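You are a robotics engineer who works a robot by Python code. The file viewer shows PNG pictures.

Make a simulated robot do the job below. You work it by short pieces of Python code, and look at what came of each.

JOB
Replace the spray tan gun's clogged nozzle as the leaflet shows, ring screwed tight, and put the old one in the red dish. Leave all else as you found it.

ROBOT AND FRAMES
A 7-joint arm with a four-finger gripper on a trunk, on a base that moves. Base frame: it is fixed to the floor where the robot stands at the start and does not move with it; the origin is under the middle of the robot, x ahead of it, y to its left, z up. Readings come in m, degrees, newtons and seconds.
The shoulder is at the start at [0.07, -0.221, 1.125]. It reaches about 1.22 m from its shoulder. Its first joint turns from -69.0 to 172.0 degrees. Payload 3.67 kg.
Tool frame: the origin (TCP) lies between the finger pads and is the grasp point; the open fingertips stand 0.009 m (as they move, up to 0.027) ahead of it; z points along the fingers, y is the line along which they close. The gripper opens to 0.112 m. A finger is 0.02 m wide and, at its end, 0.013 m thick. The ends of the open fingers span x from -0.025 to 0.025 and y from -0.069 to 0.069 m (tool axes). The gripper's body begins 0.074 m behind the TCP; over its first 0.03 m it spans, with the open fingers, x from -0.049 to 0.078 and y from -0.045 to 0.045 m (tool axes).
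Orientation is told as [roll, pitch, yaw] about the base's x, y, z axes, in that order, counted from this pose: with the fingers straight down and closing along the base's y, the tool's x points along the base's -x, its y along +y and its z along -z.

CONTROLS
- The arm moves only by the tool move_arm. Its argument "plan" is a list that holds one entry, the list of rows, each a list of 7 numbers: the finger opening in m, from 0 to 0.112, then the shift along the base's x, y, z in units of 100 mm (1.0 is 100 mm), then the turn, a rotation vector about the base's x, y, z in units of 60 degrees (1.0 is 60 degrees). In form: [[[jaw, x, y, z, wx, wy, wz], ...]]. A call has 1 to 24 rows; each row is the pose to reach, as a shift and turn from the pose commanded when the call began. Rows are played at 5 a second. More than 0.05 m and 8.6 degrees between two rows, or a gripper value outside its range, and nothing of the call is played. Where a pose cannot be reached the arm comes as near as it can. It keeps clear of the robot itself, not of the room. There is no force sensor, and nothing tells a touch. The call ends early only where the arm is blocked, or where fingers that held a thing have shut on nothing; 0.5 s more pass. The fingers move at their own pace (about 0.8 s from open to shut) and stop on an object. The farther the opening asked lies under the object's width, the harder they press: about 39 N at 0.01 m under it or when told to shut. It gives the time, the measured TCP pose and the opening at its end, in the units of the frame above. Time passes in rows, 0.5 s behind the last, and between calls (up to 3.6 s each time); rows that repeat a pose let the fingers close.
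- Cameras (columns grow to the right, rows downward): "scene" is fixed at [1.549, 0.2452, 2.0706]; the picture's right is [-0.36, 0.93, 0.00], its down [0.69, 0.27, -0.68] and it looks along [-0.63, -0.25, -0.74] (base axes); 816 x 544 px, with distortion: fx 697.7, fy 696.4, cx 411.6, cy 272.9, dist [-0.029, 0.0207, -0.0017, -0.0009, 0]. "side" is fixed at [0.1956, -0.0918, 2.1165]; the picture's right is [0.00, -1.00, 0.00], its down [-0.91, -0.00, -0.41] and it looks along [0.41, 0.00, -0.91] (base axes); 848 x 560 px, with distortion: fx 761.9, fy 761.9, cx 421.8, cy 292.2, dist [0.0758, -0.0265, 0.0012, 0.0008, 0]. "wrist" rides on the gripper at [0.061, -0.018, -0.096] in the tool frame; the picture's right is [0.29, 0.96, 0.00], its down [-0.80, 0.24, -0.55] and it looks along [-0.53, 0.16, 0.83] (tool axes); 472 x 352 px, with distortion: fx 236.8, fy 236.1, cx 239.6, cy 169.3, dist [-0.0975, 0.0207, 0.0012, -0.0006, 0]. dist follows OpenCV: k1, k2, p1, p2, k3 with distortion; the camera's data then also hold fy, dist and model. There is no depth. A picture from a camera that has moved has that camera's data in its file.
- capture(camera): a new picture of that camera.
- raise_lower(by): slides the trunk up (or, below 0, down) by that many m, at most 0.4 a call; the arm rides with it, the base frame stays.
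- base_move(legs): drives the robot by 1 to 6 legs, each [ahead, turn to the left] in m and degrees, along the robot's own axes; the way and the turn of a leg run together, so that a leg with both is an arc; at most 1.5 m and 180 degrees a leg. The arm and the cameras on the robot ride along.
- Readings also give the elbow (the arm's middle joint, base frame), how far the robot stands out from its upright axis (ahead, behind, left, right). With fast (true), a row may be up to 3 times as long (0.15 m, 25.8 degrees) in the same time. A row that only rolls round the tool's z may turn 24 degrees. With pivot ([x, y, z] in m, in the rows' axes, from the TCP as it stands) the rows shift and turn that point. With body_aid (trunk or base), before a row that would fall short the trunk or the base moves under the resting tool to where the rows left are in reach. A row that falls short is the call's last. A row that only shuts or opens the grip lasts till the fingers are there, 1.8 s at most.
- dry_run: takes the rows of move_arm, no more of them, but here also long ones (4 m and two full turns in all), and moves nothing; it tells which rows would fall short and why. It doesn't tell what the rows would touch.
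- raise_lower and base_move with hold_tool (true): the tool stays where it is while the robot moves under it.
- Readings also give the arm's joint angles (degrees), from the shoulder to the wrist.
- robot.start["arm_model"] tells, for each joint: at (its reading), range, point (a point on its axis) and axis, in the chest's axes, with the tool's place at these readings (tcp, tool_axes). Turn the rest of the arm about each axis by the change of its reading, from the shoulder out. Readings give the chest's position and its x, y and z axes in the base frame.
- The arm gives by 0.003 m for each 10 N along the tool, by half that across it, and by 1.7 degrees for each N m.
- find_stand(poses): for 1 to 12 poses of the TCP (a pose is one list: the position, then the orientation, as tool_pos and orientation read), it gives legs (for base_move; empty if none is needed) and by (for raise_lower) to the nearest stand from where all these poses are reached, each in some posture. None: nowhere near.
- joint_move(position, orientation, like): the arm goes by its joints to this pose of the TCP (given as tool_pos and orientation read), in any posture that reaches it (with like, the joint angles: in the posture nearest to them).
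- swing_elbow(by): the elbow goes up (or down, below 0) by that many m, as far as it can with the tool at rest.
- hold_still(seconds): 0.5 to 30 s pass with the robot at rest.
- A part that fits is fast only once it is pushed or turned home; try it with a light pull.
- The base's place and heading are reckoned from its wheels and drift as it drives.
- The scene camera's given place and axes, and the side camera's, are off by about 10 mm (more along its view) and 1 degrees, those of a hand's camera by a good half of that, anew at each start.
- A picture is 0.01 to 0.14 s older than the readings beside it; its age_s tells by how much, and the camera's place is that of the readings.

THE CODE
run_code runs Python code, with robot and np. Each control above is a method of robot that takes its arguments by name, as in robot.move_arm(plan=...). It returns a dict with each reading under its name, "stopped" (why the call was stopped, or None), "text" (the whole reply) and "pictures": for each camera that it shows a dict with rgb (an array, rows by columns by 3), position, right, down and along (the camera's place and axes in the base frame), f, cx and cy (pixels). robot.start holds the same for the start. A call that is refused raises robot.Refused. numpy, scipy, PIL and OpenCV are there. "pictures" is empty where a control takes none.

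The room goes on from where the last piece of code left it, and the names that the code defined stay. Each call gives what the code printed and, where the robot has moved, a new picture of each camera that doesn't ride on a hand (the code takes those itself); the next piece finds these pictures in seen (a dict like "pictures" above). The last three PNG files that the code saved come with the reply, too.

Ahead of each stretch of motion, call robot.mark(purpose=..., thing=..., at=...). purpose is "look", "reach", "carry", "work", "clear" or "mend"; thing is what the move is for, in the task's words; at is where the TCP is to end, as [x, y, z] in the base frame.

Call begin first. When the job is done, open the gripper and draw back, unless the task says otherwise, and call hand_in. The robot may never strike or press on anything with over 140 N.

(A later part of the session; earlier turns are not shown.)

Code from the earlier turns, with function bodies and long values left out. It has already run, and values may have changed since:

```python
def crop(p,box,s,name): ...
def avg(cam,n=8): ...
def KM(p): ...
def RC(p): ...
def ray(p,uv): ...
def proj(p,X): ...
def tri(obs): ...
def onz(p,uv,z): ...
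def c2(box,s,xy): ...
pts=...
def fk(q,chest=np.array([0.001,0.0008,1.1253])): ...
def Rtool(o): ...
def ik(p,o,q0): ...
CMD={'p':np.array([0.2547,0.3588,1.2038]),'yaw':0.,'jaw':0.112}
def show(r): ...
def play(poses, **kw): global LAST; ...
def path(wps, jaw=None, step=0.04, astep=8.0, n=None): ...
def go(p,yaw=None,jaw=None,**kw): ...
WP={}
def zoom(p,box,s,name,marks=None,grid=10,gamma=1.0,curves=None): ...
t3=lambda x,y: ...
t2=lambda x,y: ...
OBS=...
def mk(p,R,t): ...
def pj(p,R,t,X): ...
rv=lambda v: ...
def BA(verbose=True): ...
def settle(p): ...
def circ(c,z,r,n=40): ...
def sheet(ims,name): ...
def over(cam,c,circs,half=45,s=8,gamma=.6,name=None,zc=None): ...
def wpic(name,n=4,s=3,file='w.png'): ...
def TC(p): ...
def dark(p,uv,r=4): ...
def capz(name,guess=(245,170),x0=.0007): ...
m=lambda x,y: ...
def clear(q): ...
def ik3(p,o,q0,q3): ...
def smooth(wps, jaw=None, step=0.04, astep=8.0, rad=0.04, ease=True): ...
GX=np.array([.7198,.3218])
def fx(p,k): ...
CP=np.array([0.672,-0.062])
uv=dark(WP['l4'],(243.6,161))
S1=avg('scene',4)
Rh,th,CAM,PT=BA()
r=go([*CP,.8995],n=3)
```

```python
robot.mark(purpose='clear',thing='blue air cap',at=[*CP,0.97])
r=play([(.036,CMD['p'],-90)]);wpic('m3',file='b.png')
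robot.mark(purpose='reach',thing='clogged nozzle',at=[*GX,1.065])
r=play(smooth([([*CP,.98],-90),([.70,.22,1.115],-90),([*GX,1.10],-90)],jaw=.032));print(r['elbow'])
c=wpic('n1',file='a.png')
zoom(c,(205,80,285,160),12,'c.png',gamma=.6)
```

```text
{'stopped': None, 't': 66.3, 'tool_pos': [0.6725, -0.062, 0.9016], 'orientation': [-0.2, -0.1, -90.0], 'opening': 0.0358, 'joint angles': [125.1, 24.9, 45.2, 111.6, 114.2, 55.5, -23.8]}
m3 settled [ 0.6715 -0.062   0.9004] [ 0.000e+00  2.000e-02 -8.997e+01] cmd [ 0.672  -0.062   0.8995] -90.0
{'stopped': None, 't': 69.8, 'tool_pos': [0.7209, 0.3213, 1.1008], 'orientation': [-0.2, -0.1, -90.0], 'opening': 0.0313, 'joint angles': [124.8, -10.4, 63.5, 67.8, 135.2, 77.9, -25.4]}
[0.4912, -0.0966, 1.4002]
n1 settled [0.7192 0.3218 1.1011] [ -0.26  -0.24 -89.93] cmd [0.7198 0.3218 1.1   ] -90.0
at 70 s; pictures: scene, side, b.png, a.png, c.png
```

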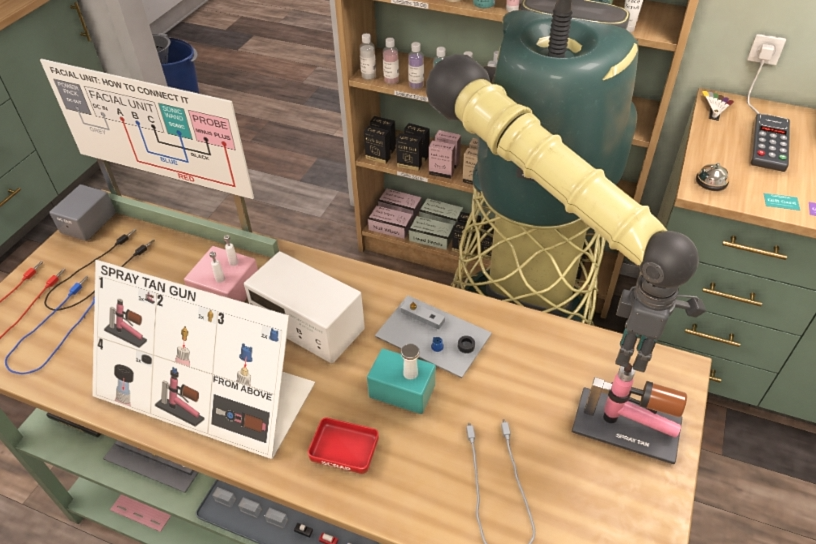

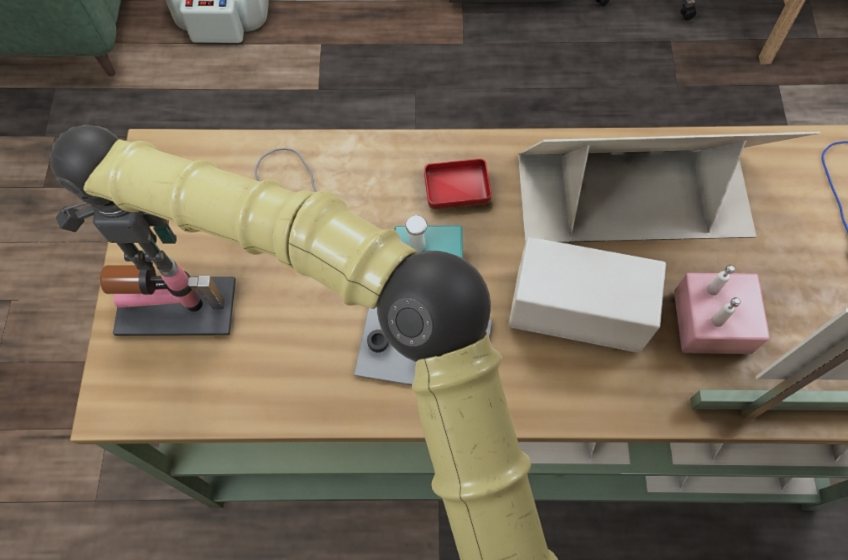

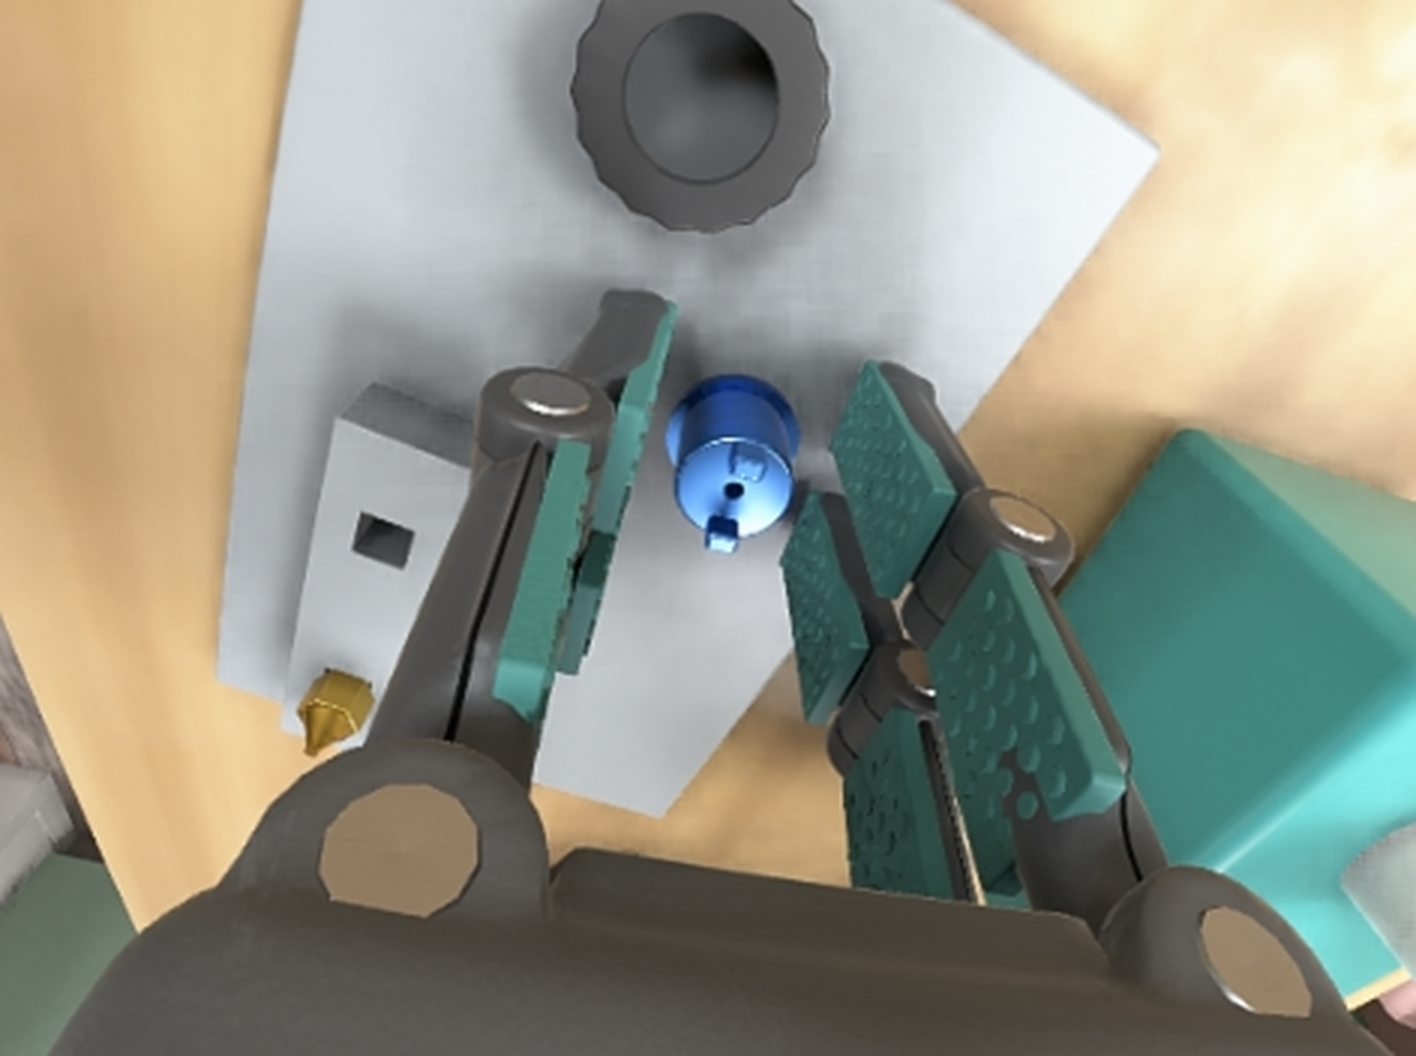

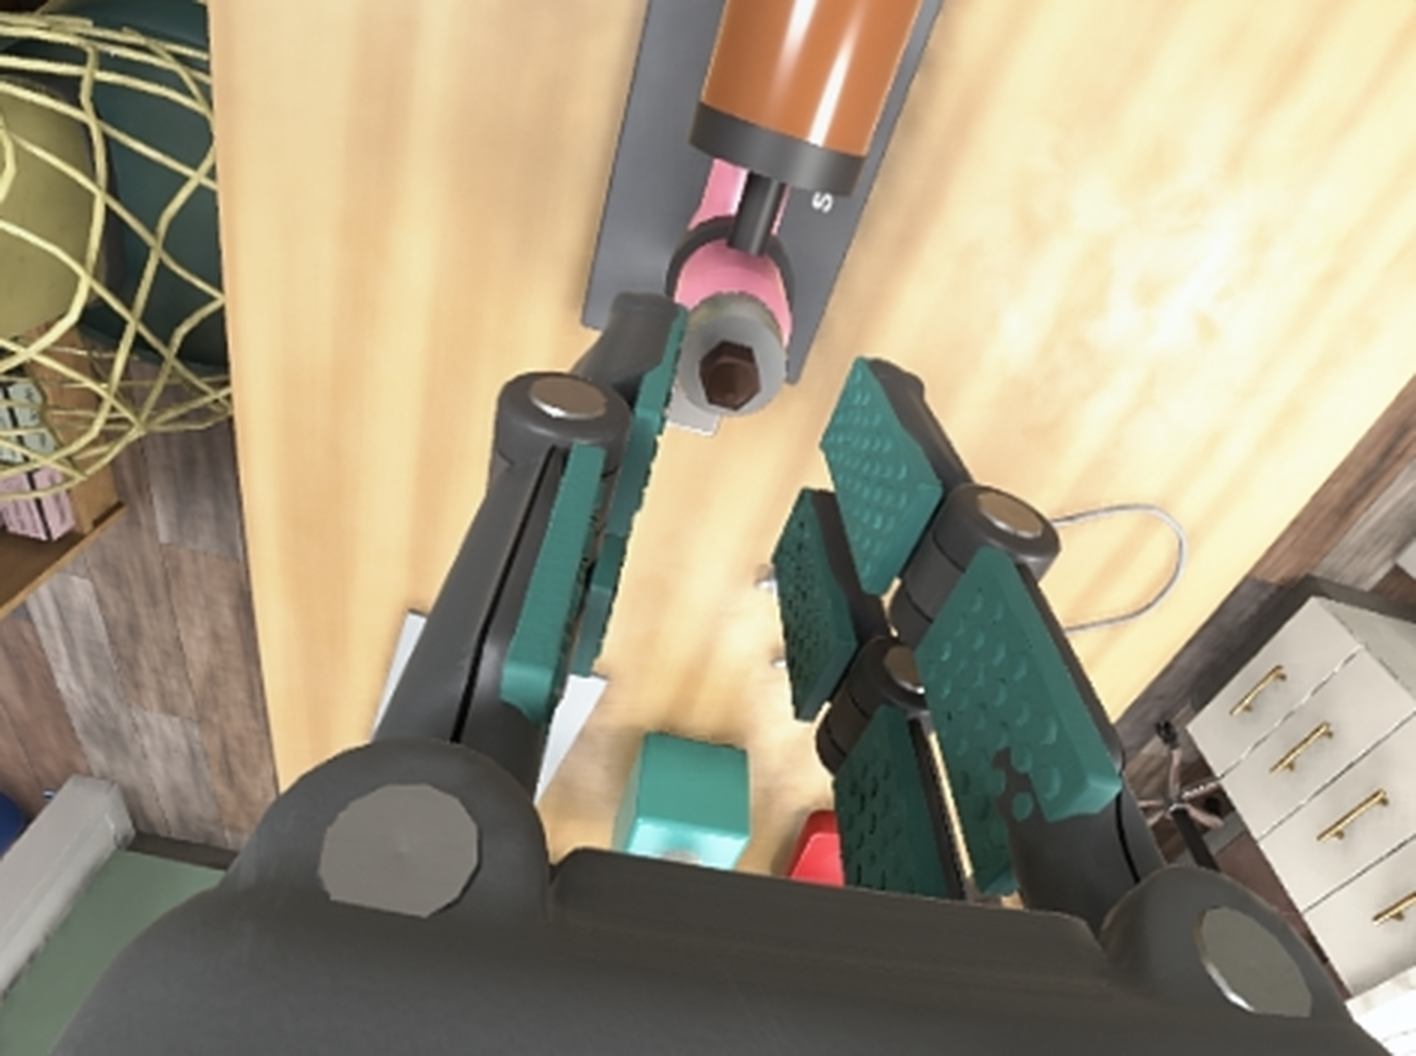

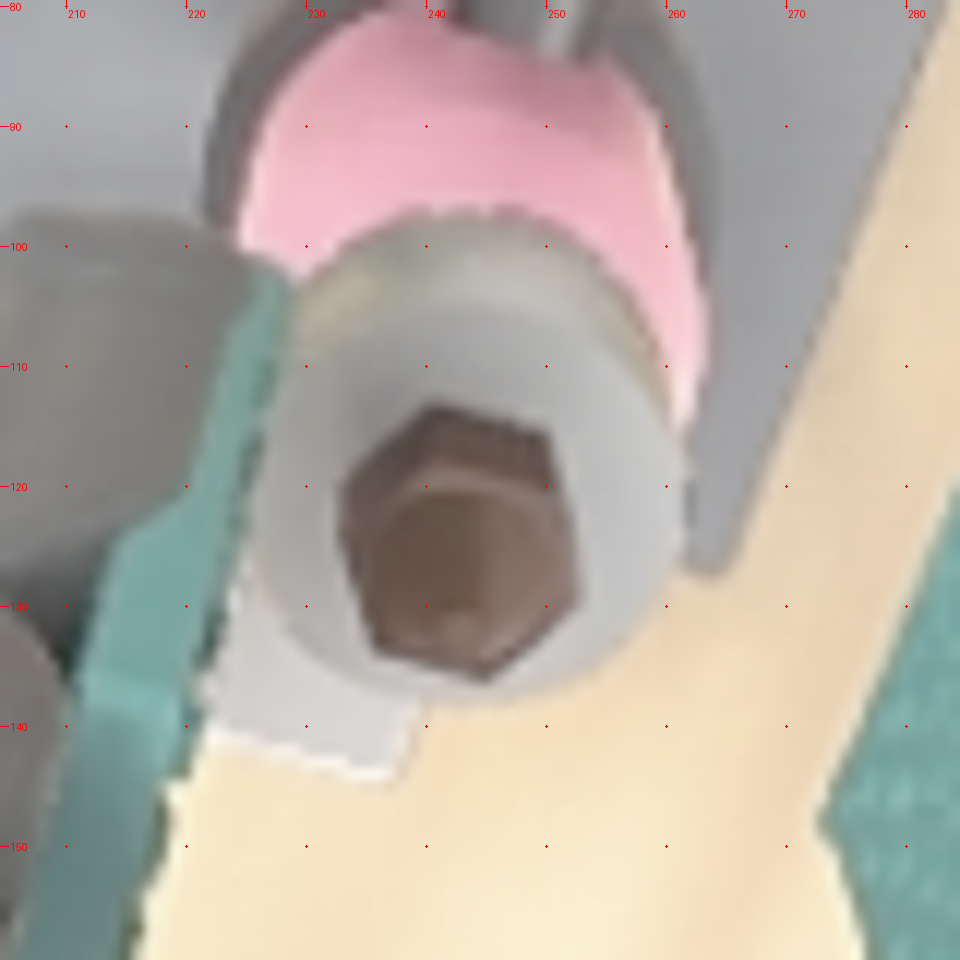

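```python
def hexa(c,z,r,a0=0,k=5):
    a=np.radians(a0+60*np.arange(7));V=np.c_[c[0]+r*np.cos(a),c[1]+r*np.sin(a),np.full(7,z)]
    return np.concatenate([np.linspace(V[i],V[i+1],k,endpoint=False) for i in range(6)])
G=PT['cap'];print(G)
def axisz(cam,uv,G):
    o,d=ray(cam,uv);t=((G[:2]-o[:2])@d[:2])/(d[:2]@d[:2]);return (o+d*t).round(4)
print('barrel top (scene)',axisz(CAM['S'],c2((590,320),10,(376,497)),G),'cap top (scene)',axisz(CAM['S'],pts['captop'][0],G))
c=CAM['n1']
print('barrel',axisz(c,(243.4,121.5),G),'hex top',axisz(c,(242.9,127.3),G),'tip',axisz(c,(242.8,132),G))
for z in [1.033]:
  print([onz(c,uv,z).round(4) for uv in [(240.6,112.7),(250.1,115.3),(232.7,120)]])
for z in [1.042]:
  print([onz(c,uv,z).round(4) for uv in [(235.5,133.7),(244.9,136.5),(253,129.5),(232.6,124.5)]])
# cap standing on the mat: its height
c3=CAM['m3'];uv=dark(c3,(244,163));X=onz(c3,uv,.9028-(1.0697-1.0555));print(X)
sheet([over(c3,X,[(X[2],.0108),(X[2]-.020,.0108),(X[2]-.020,.0135),(X[2]-.023,.0135)],35,10),over(c,G,[(1.032,.0135)],35,10)],'a.png')
```

```text
[0.71970829 0.32127841 1.05548427]
barrel top (scene) [0.7197 0.3208 1.0343] cap top (scene) [0.7197 0.3212 1.0555]
barrel [0.7188 0.321  1.0315] hex top [0.7184 0.3209 1.0421] tip [0.7183 0.3209 1.0499]
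[array([0.7147, 0.3275, 1.033 ]), array([0.7219, 0.3276, 1.033 ]), array([0.7107, 0.3204, 1.033 ])]
[array([0.7148, 0.3145, 1.042 ]), array([0.7219, 0.3143, 1.042 ]), array([0.7258, 0.3213, 1.042 ]), array([0.7108, 0.3208, 1.042 ])]
[ 0.671299   -0.06280209  0.8886    ]
at 70 s; pictures: a.png
```

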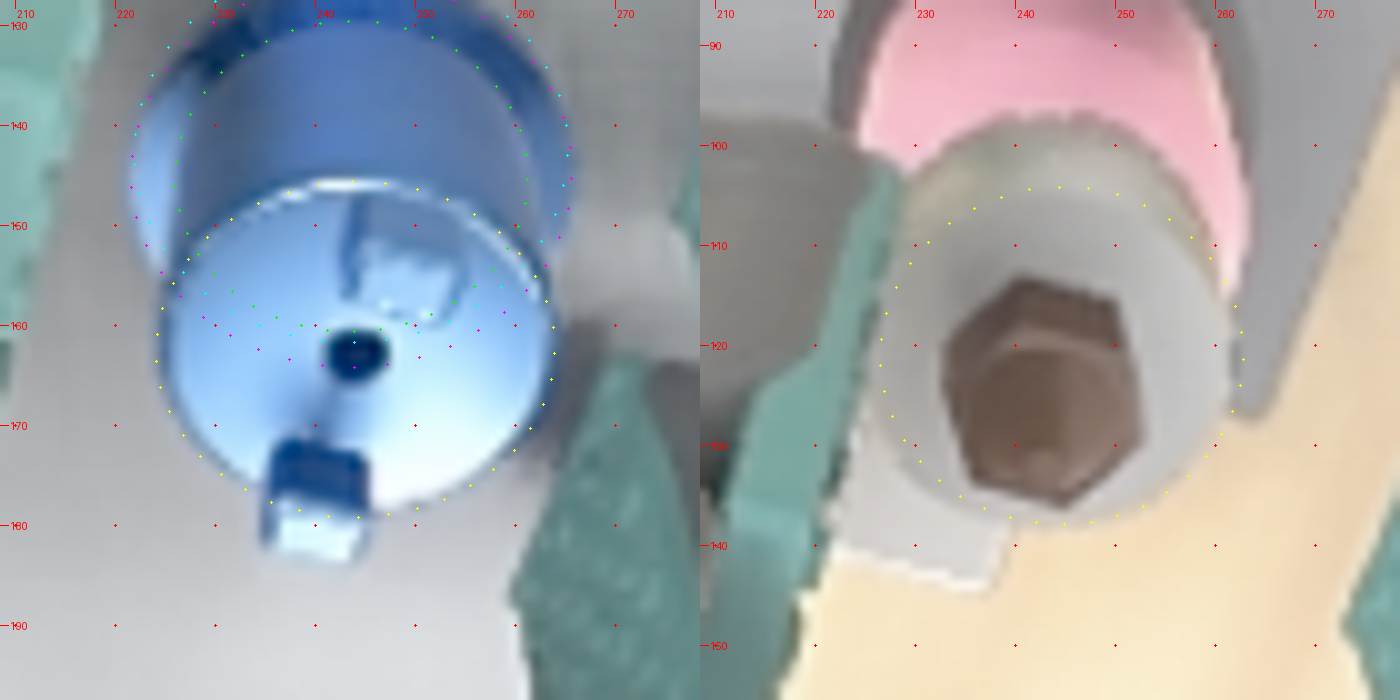

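```python
GX=np.array([.7196,.3212])
r=play(smooth([([*GX,1.062],-90)],jaw=.024,step=.015))
c=wpic('n2',file='a.png');T=TC(c)
zoom(c,(205,105,285,185),12,'c.png',gamma=.6,curves=[proj(T,hexa([0,0],.029,.0075,30)),proj(T,hexa([0,0],.020,.0075,30)),proj(T,circ([0,0],.029,.0135))])
```

```text
{'stopped': None, 't': 71.2, 'tool_pos': [0.7184, 0.3225, 1.0624], 'orientation': [-0.1, 0.0, -90.0], 'opening': 0.0238, 'joint angles': [123.0, -10.4, 62.5, 69.8, 133.7, 75.0, -24.2]}
n2 settled [0.7185 0.3216 1.0629] [ -0.14  -0.13 -89.96] cmd [0.7196 0.3212 1.062 ] -90.0
at 71 s; pictures: scene, side, a.png, c.png
```

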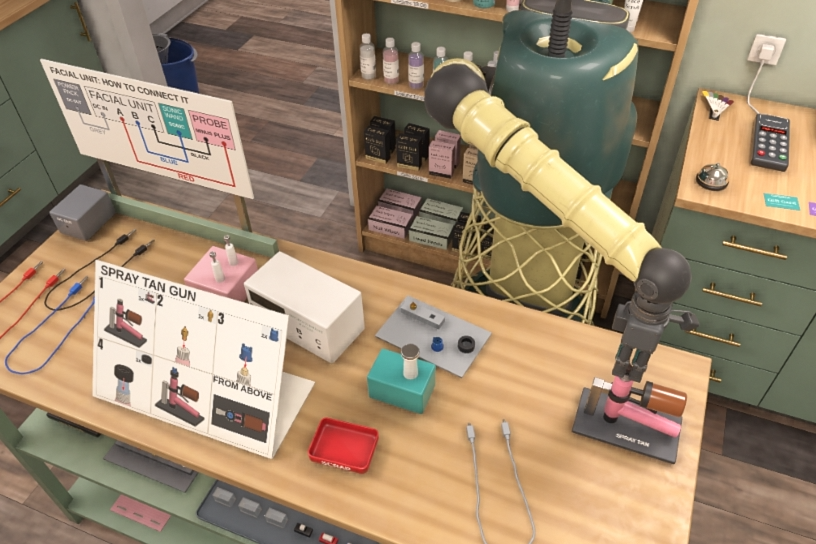

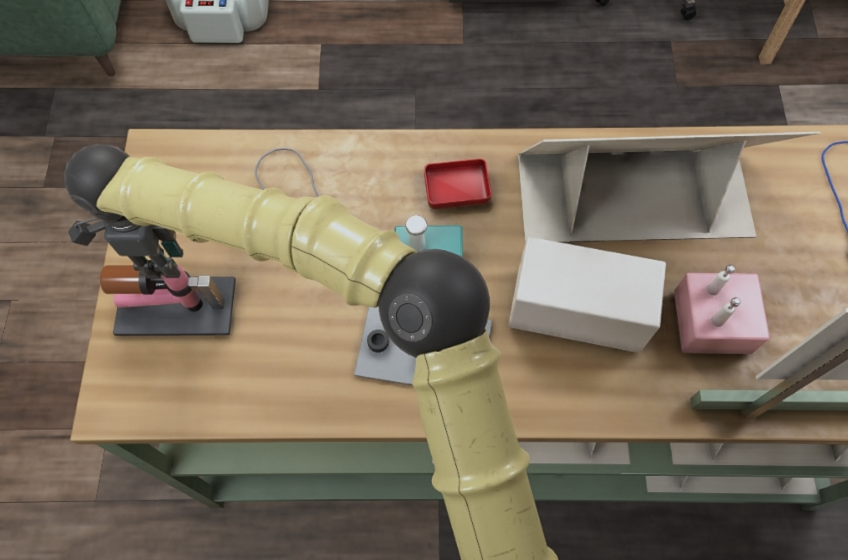

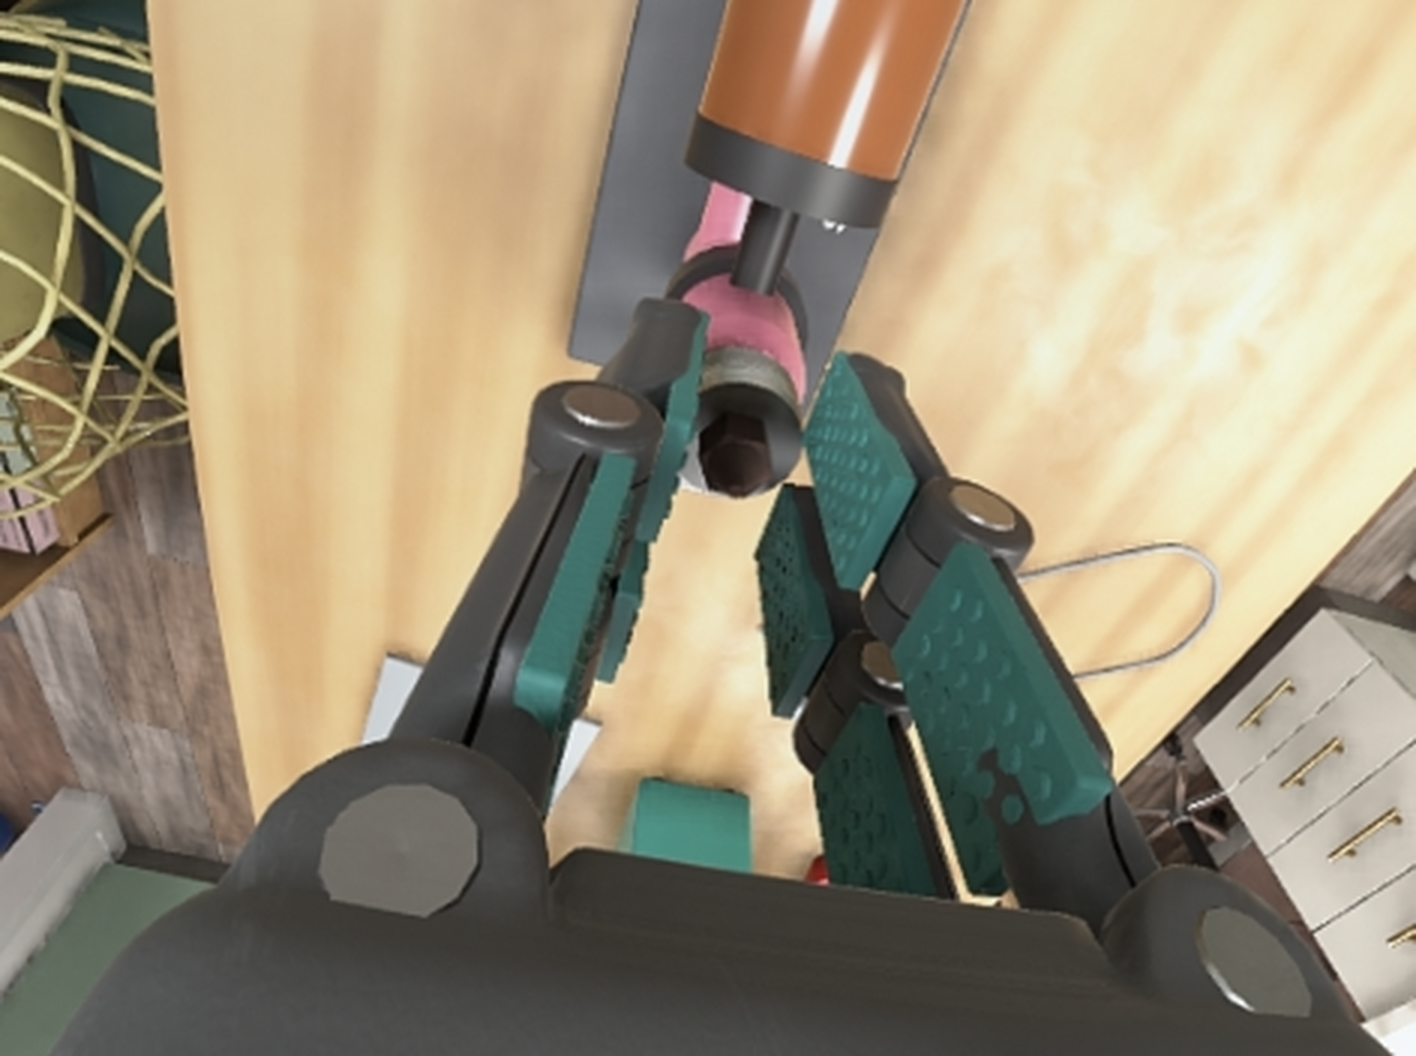

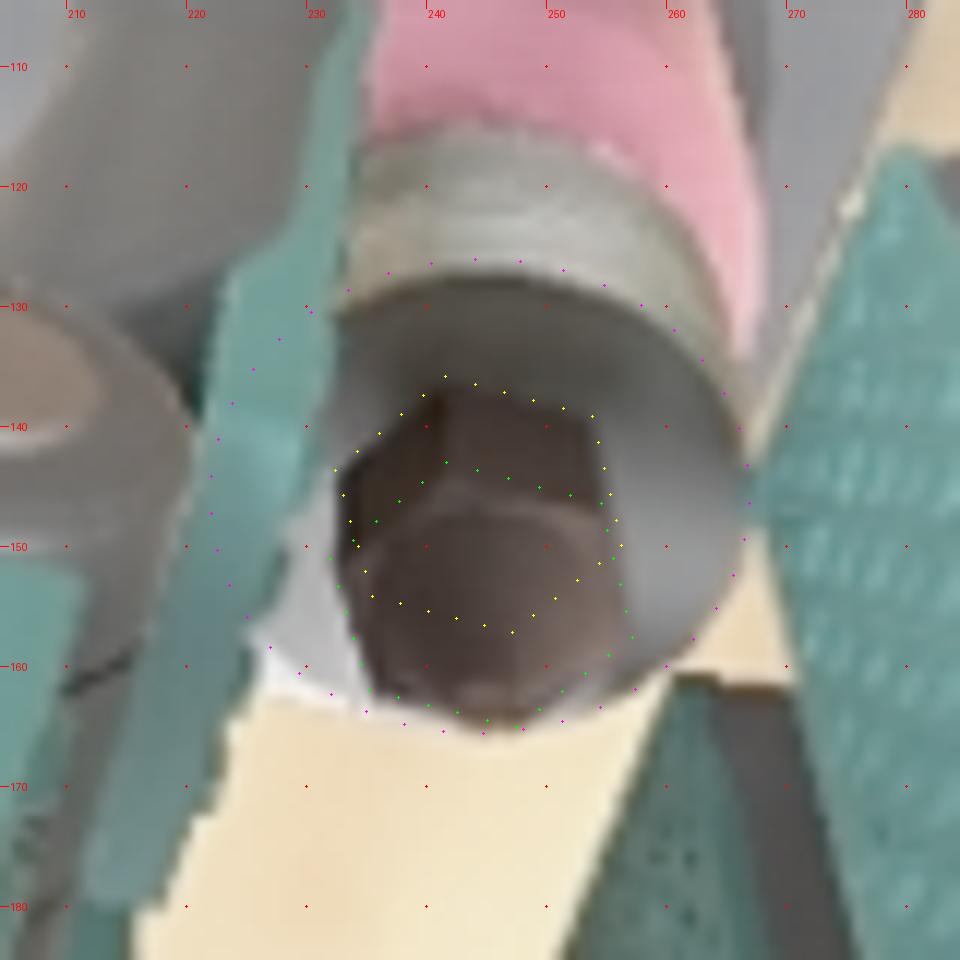

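```python
r=play([(0.0,CMD['p'],-90)])
c=wpic('n3',file=None)
i1=zoom(c,(210,105,280,185),10,None,gamma=.6)
robot.mark(purpose='work',thing='clogged nozzle (pull out)',at=[*GX,1.11])
r=go([*GX,1.070],n=4)
c=wpic('n4',file='a.png')
sheet([i1,zoom(c,(210,105,280,185),10,None,gamma=.6)],'c.png')
```

```text
{'stopped': None, 't': 71.7, 'tool_pos': [0.7187, 0.3224, 1.0621], 'orientation': [-0.1, 0.0, -90.0], 'opening': 0.007, 'joint angles': [122.9, -10.4, 62.5, 69.8, 133.6, 75.0, -24.2]}
n3 settled [0.7188 0.3216 1.0626] [ -0.14  -0.12 -89.95] cmd [0.7196 0.3212 1.062 ] -90.0
{'stopped': None, 't': 72.8, 'tool_pos': [0.7196, 0.3228, 1.0694], 'orientation': [-0.1, 0.0, -90.0], 'opening': 0.007, 'joint angles': [123.2, -10.3, 62.8, 69.5, 133.8, 75.5, -24.3]}
n4 settled [0.7206 0.3209 1.0685] [-1.300e-01 -4.000e-02 -9.001e+01] cmd [0.7196 0.3212 1.07  ] -90.0
at 73 s; pictures: scene, side, a.png, c.png
```

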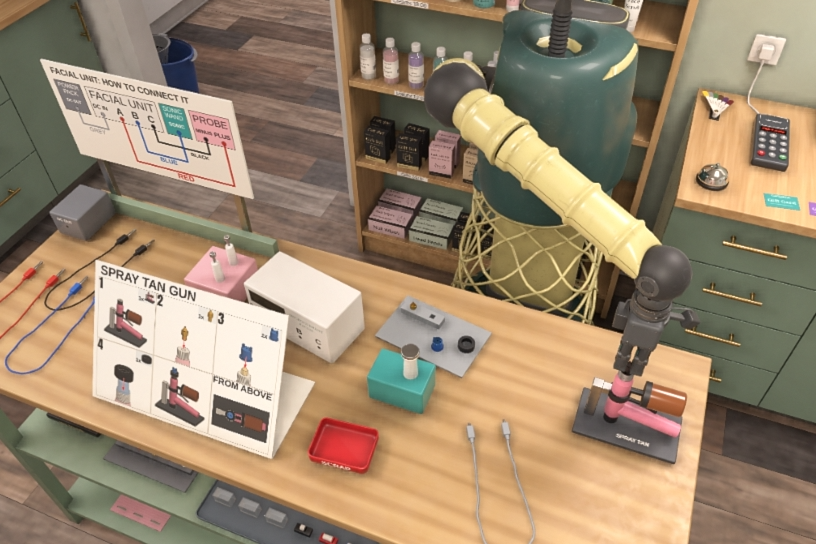

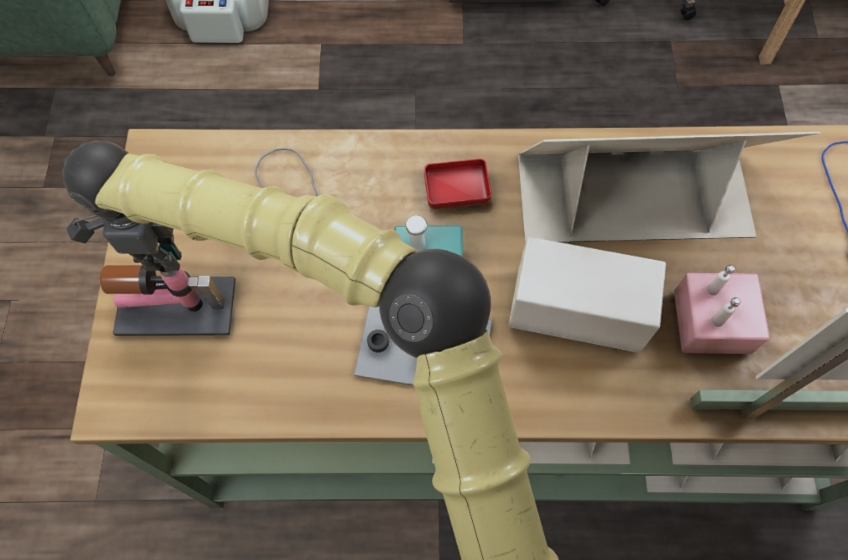

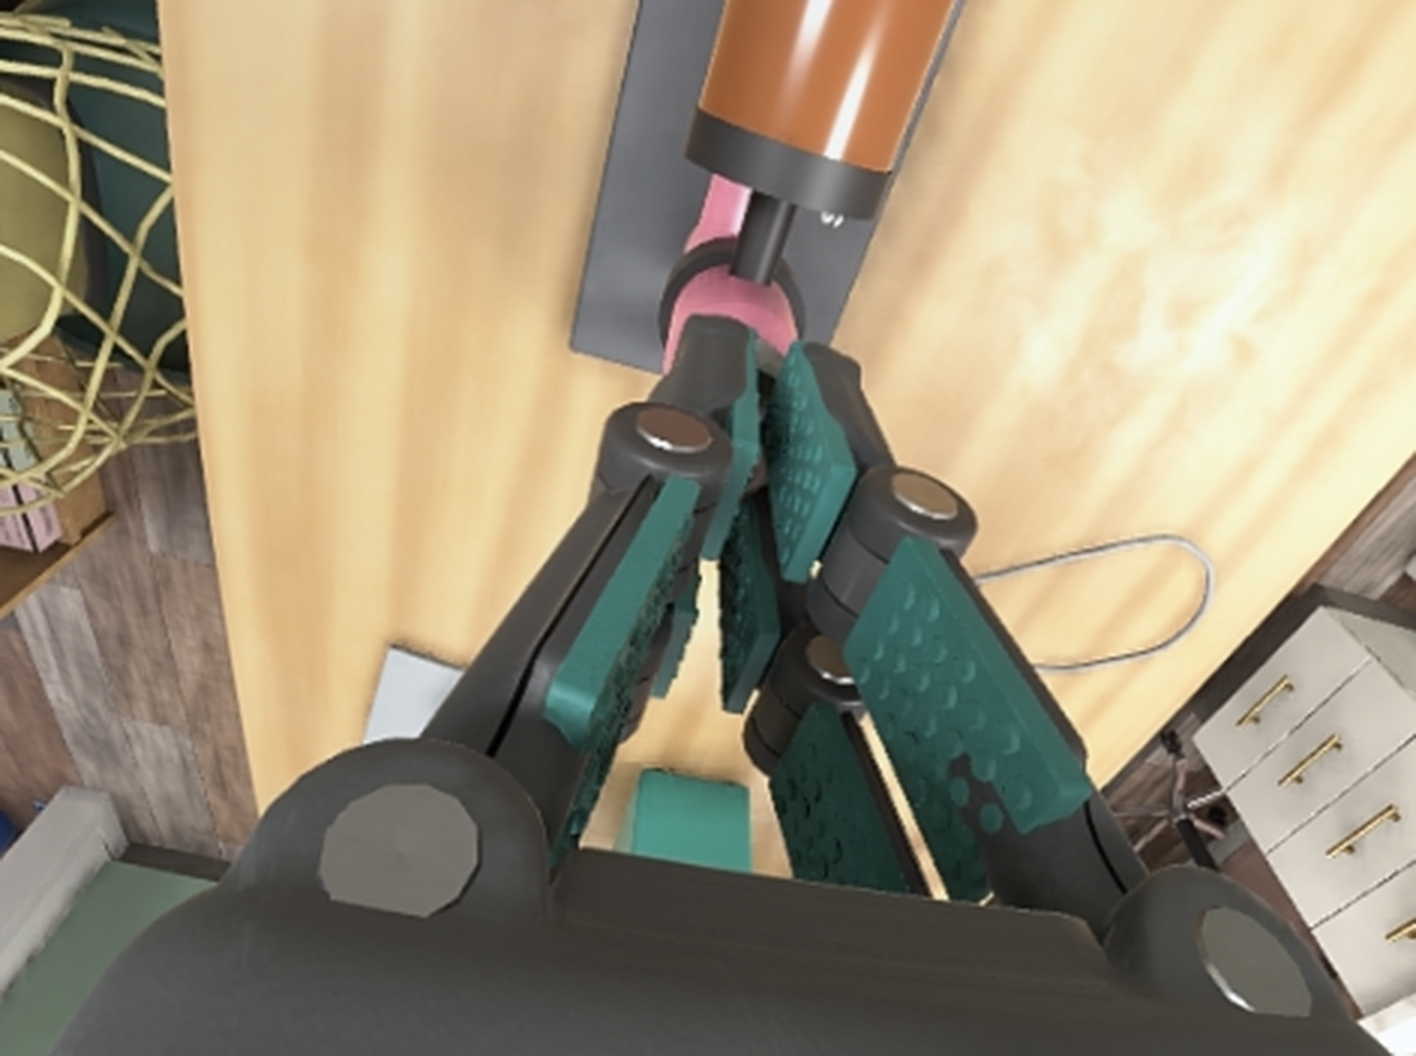

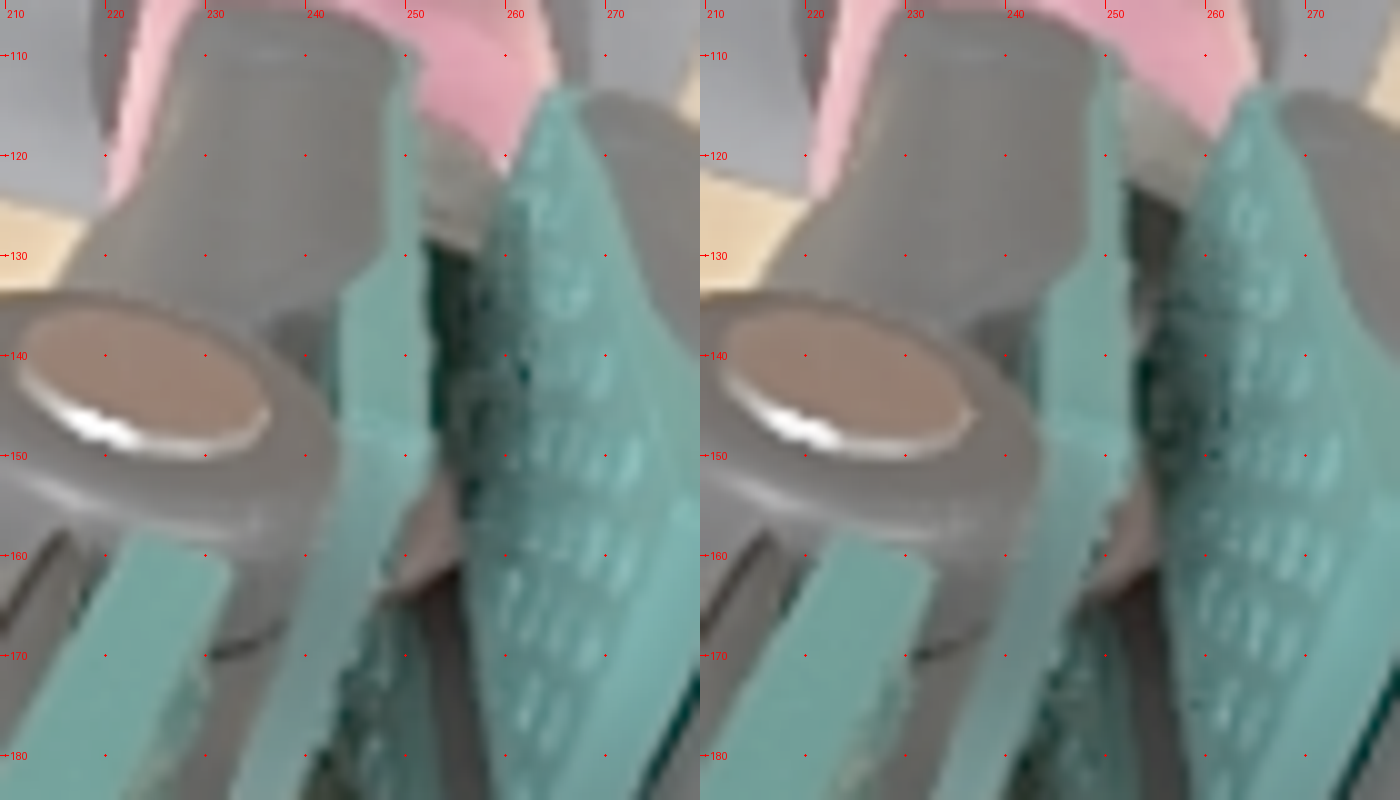

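```python
r=go([*GX,1.080],n=3)
c=wpic('n5',file=None);Sn5=avg('scene',4)
r=go([*GX,1.11],n=3)
c=wpic('n6',file=None);Sn6=avg('scene',4);Dn6=avg('side',4)
sheet([zoom(Sn5,(600,330,660,400),10,None,grid=0),zoom(Sn6,(600,330,660,400),10,None,grid=0)],'a.png')
print('leaflet top',tri([(CAM['S'],(288.5,315)),(CAM['D'],(544,139))]),'bottom',tri([(CAM['S'],(272,459)),(CAM['D'],(519,154))]),'foot',tri([(CAM['S'],(314.5,382)),(CAM['D'],(526,241))]))
for a,b in [((322,417),(492.5,200)),((381,428),(428,206)),((370,470),(423.5,164)),((307,456),(487,159))]: print(tri([(CAM['S'],a),(CAM['D'],b)]))
print('white box',tri([(CAM['S'],(362,292)),(CAM['D'],(515,299))]),tri([(CAM['S'],(329,326)),(CAM['D'],(529,238))]))
sheet([zoom(Sn6,(295,400,395,490),7,None),zoom(Dn6,(410,140,510,230),7,None)],'b.png')
```

```text
{'stopped': None, 't': 73.6, 'tool_pos': [0.7212, 0.3224, 1.08], 'orientation': [-0.1, 0.0, -90.0], 'opening': 0.007, 'joint angles': [123.6, -10.3, 63.2, 68.9, 134.0, 76.4, -24.5]}
n5 settled [0.719  0.3219 1.0788] [ -0.13  -0.1  -89.99] cmd [0.7196 0.3212 1.08  ] -90.0
{'stopped': None, 't': 74.6, 'tool_pos': [0.7219, 0.3227, 1.1114], 'orientation': [-0.1, 0.0, -90.0], 'opening': 0.007, 'joint angles': [125.2, -10.4, 63.7, 67.3, 135.6, 78.5, -25.7]}
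n6 settled [0.7201 0.3219 1.1095] [-6.000e-02 -2.000e-02 -8.997e+01] cmd [0.7196 0.3212 1.11  ] -90.0
leaflet top (array([ 0.8875, -0.2691,  1.1246]), [0.0014, 0.0014]) bottom (array([ 1.0385, -0.2666,  0.8616]), [0.0014, 0.0014]) foot (array([ 0.8487, -0.271 ,  0.8612]), [0.0005, 0.0005])
(array([ 0.9273, -0.2114,  0.877 ]), [0.0, 0.0])
(array([ 0.9113, -0.0906,  0.8835]), [0.0003, 0.0003])
(array([ 1.0017, -0.0782,  0.8837]), [0.0045, 0.0045])
(array([ 1.0158, -0.2015,  0.8786]), [0.0026, 0.0026])
white box (array([ 0.6791, -0.2297,  0.9841]), [0.0006, 0.0006]) (array([ 0.788 , -0.2557,  0.9856]), [0.0031, 0.0031])
at 75 s; pictures: scene, side, a.png, b.png
```

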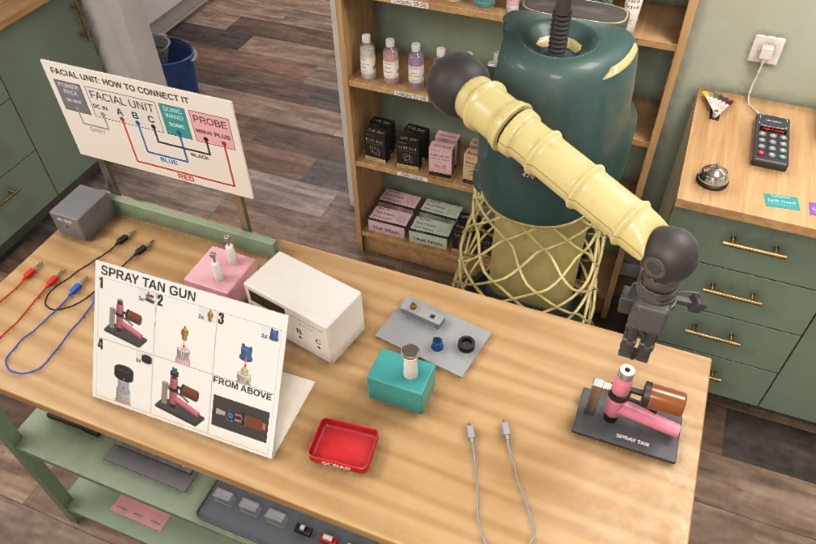

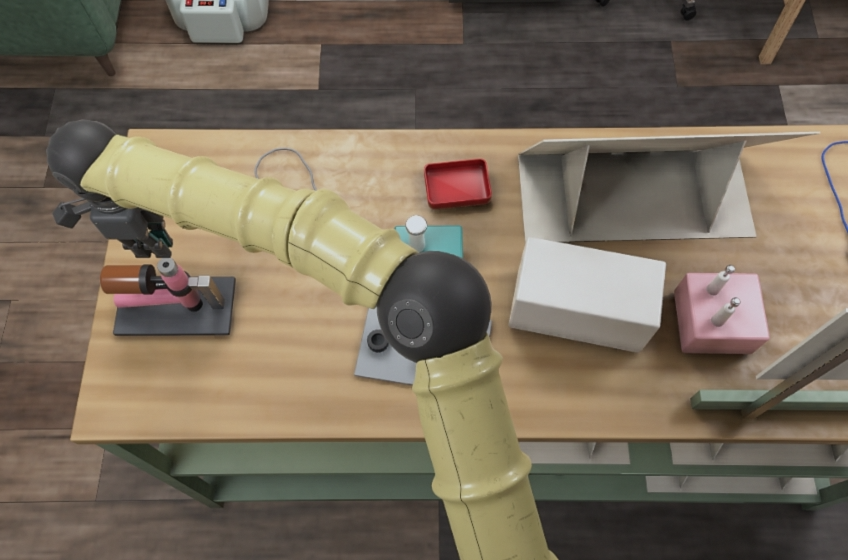

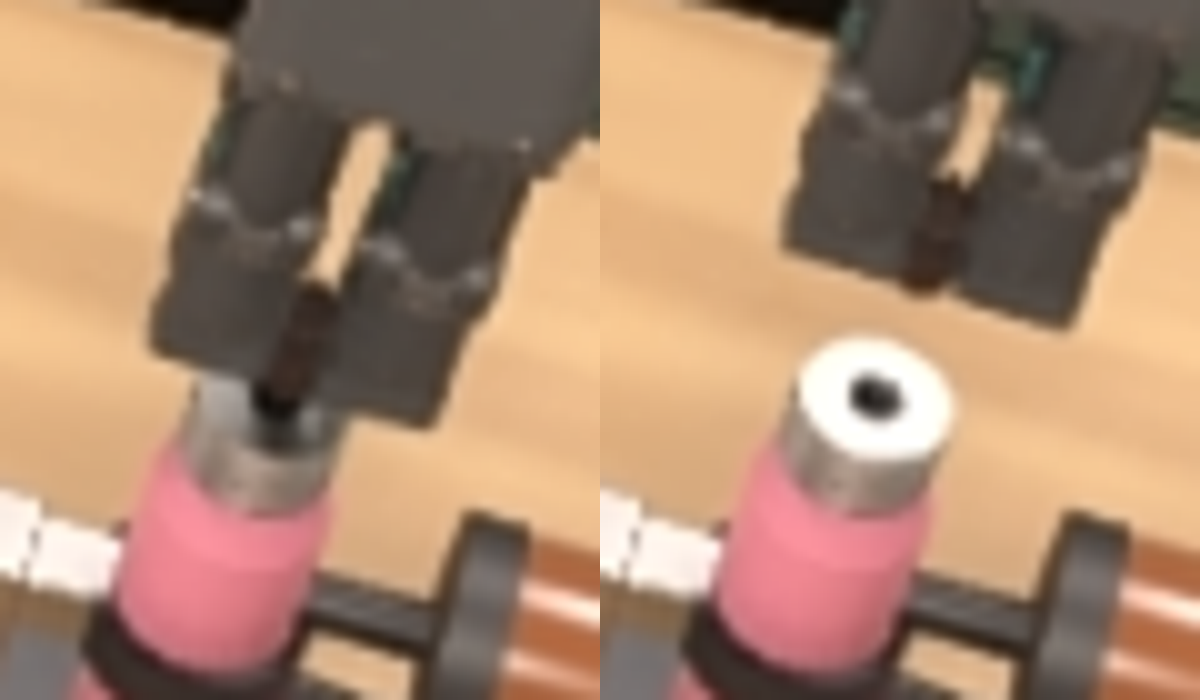

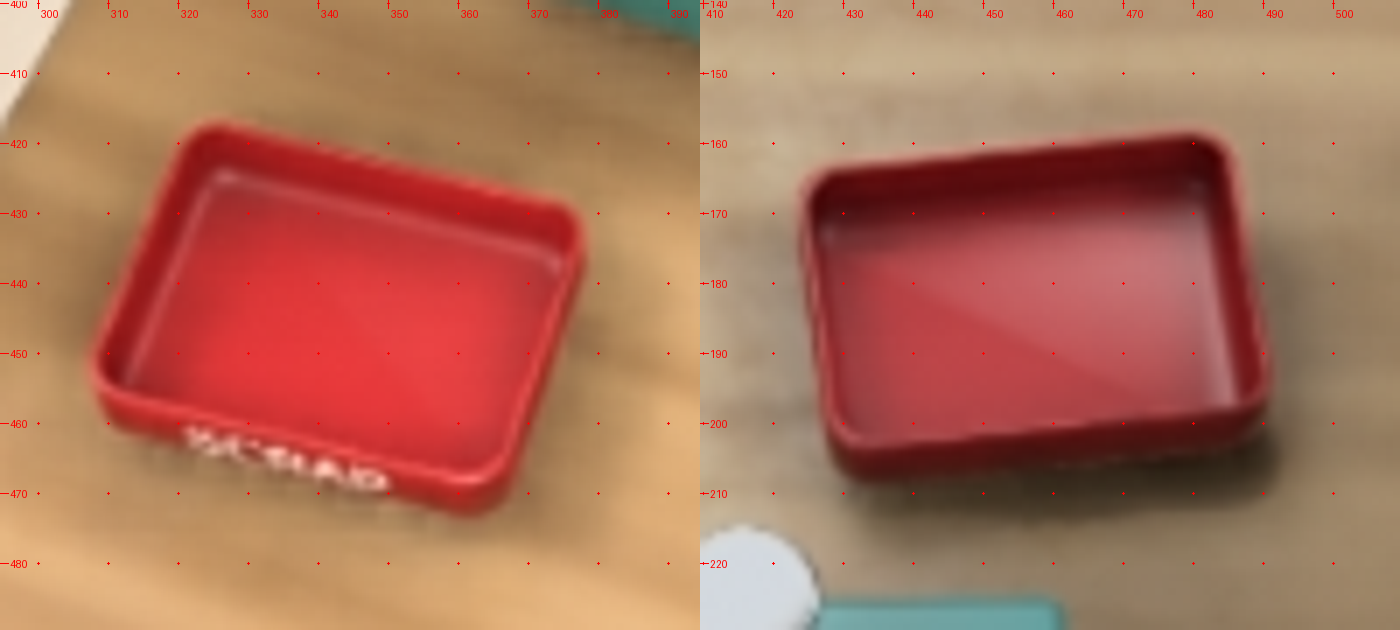

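```python
DP=np.array([.962,-.133])
robot.mark(purpose='carry',thing='clogged nozzle to the red dish',at=[*DP,0.909])
r=play(smooth([([.86,.10,1.11],-90),([*DP,1.0],-90),([*DP,.9095],-90)],rad=.06));print(r['elbow'],clear(np.array(r['joint angles'])))
c=wpic('o1',file='a.png')
```

```text
{'stopped': None, 't': 78.6, 'tool_pos': [0.9613, -0.1339, 0.9088], 'orientation': [0.0, 0.0, -90.0], 'opening': 0.007, 'joint angles': [108.5, 17.9, 51.1, 61.7, 122.6, 71.8, -57.7]}
[0.5562, -0.3545, 1.2626] 0.21641961953167654
o1 settled [ 0.9622 -0.1333  0.9093] [ -0.09  -0.1  -90.  ] cmd [ 0.962  -0.133   0.9095] -90.0
at 79 s; pictures: scene, side, a.png
```

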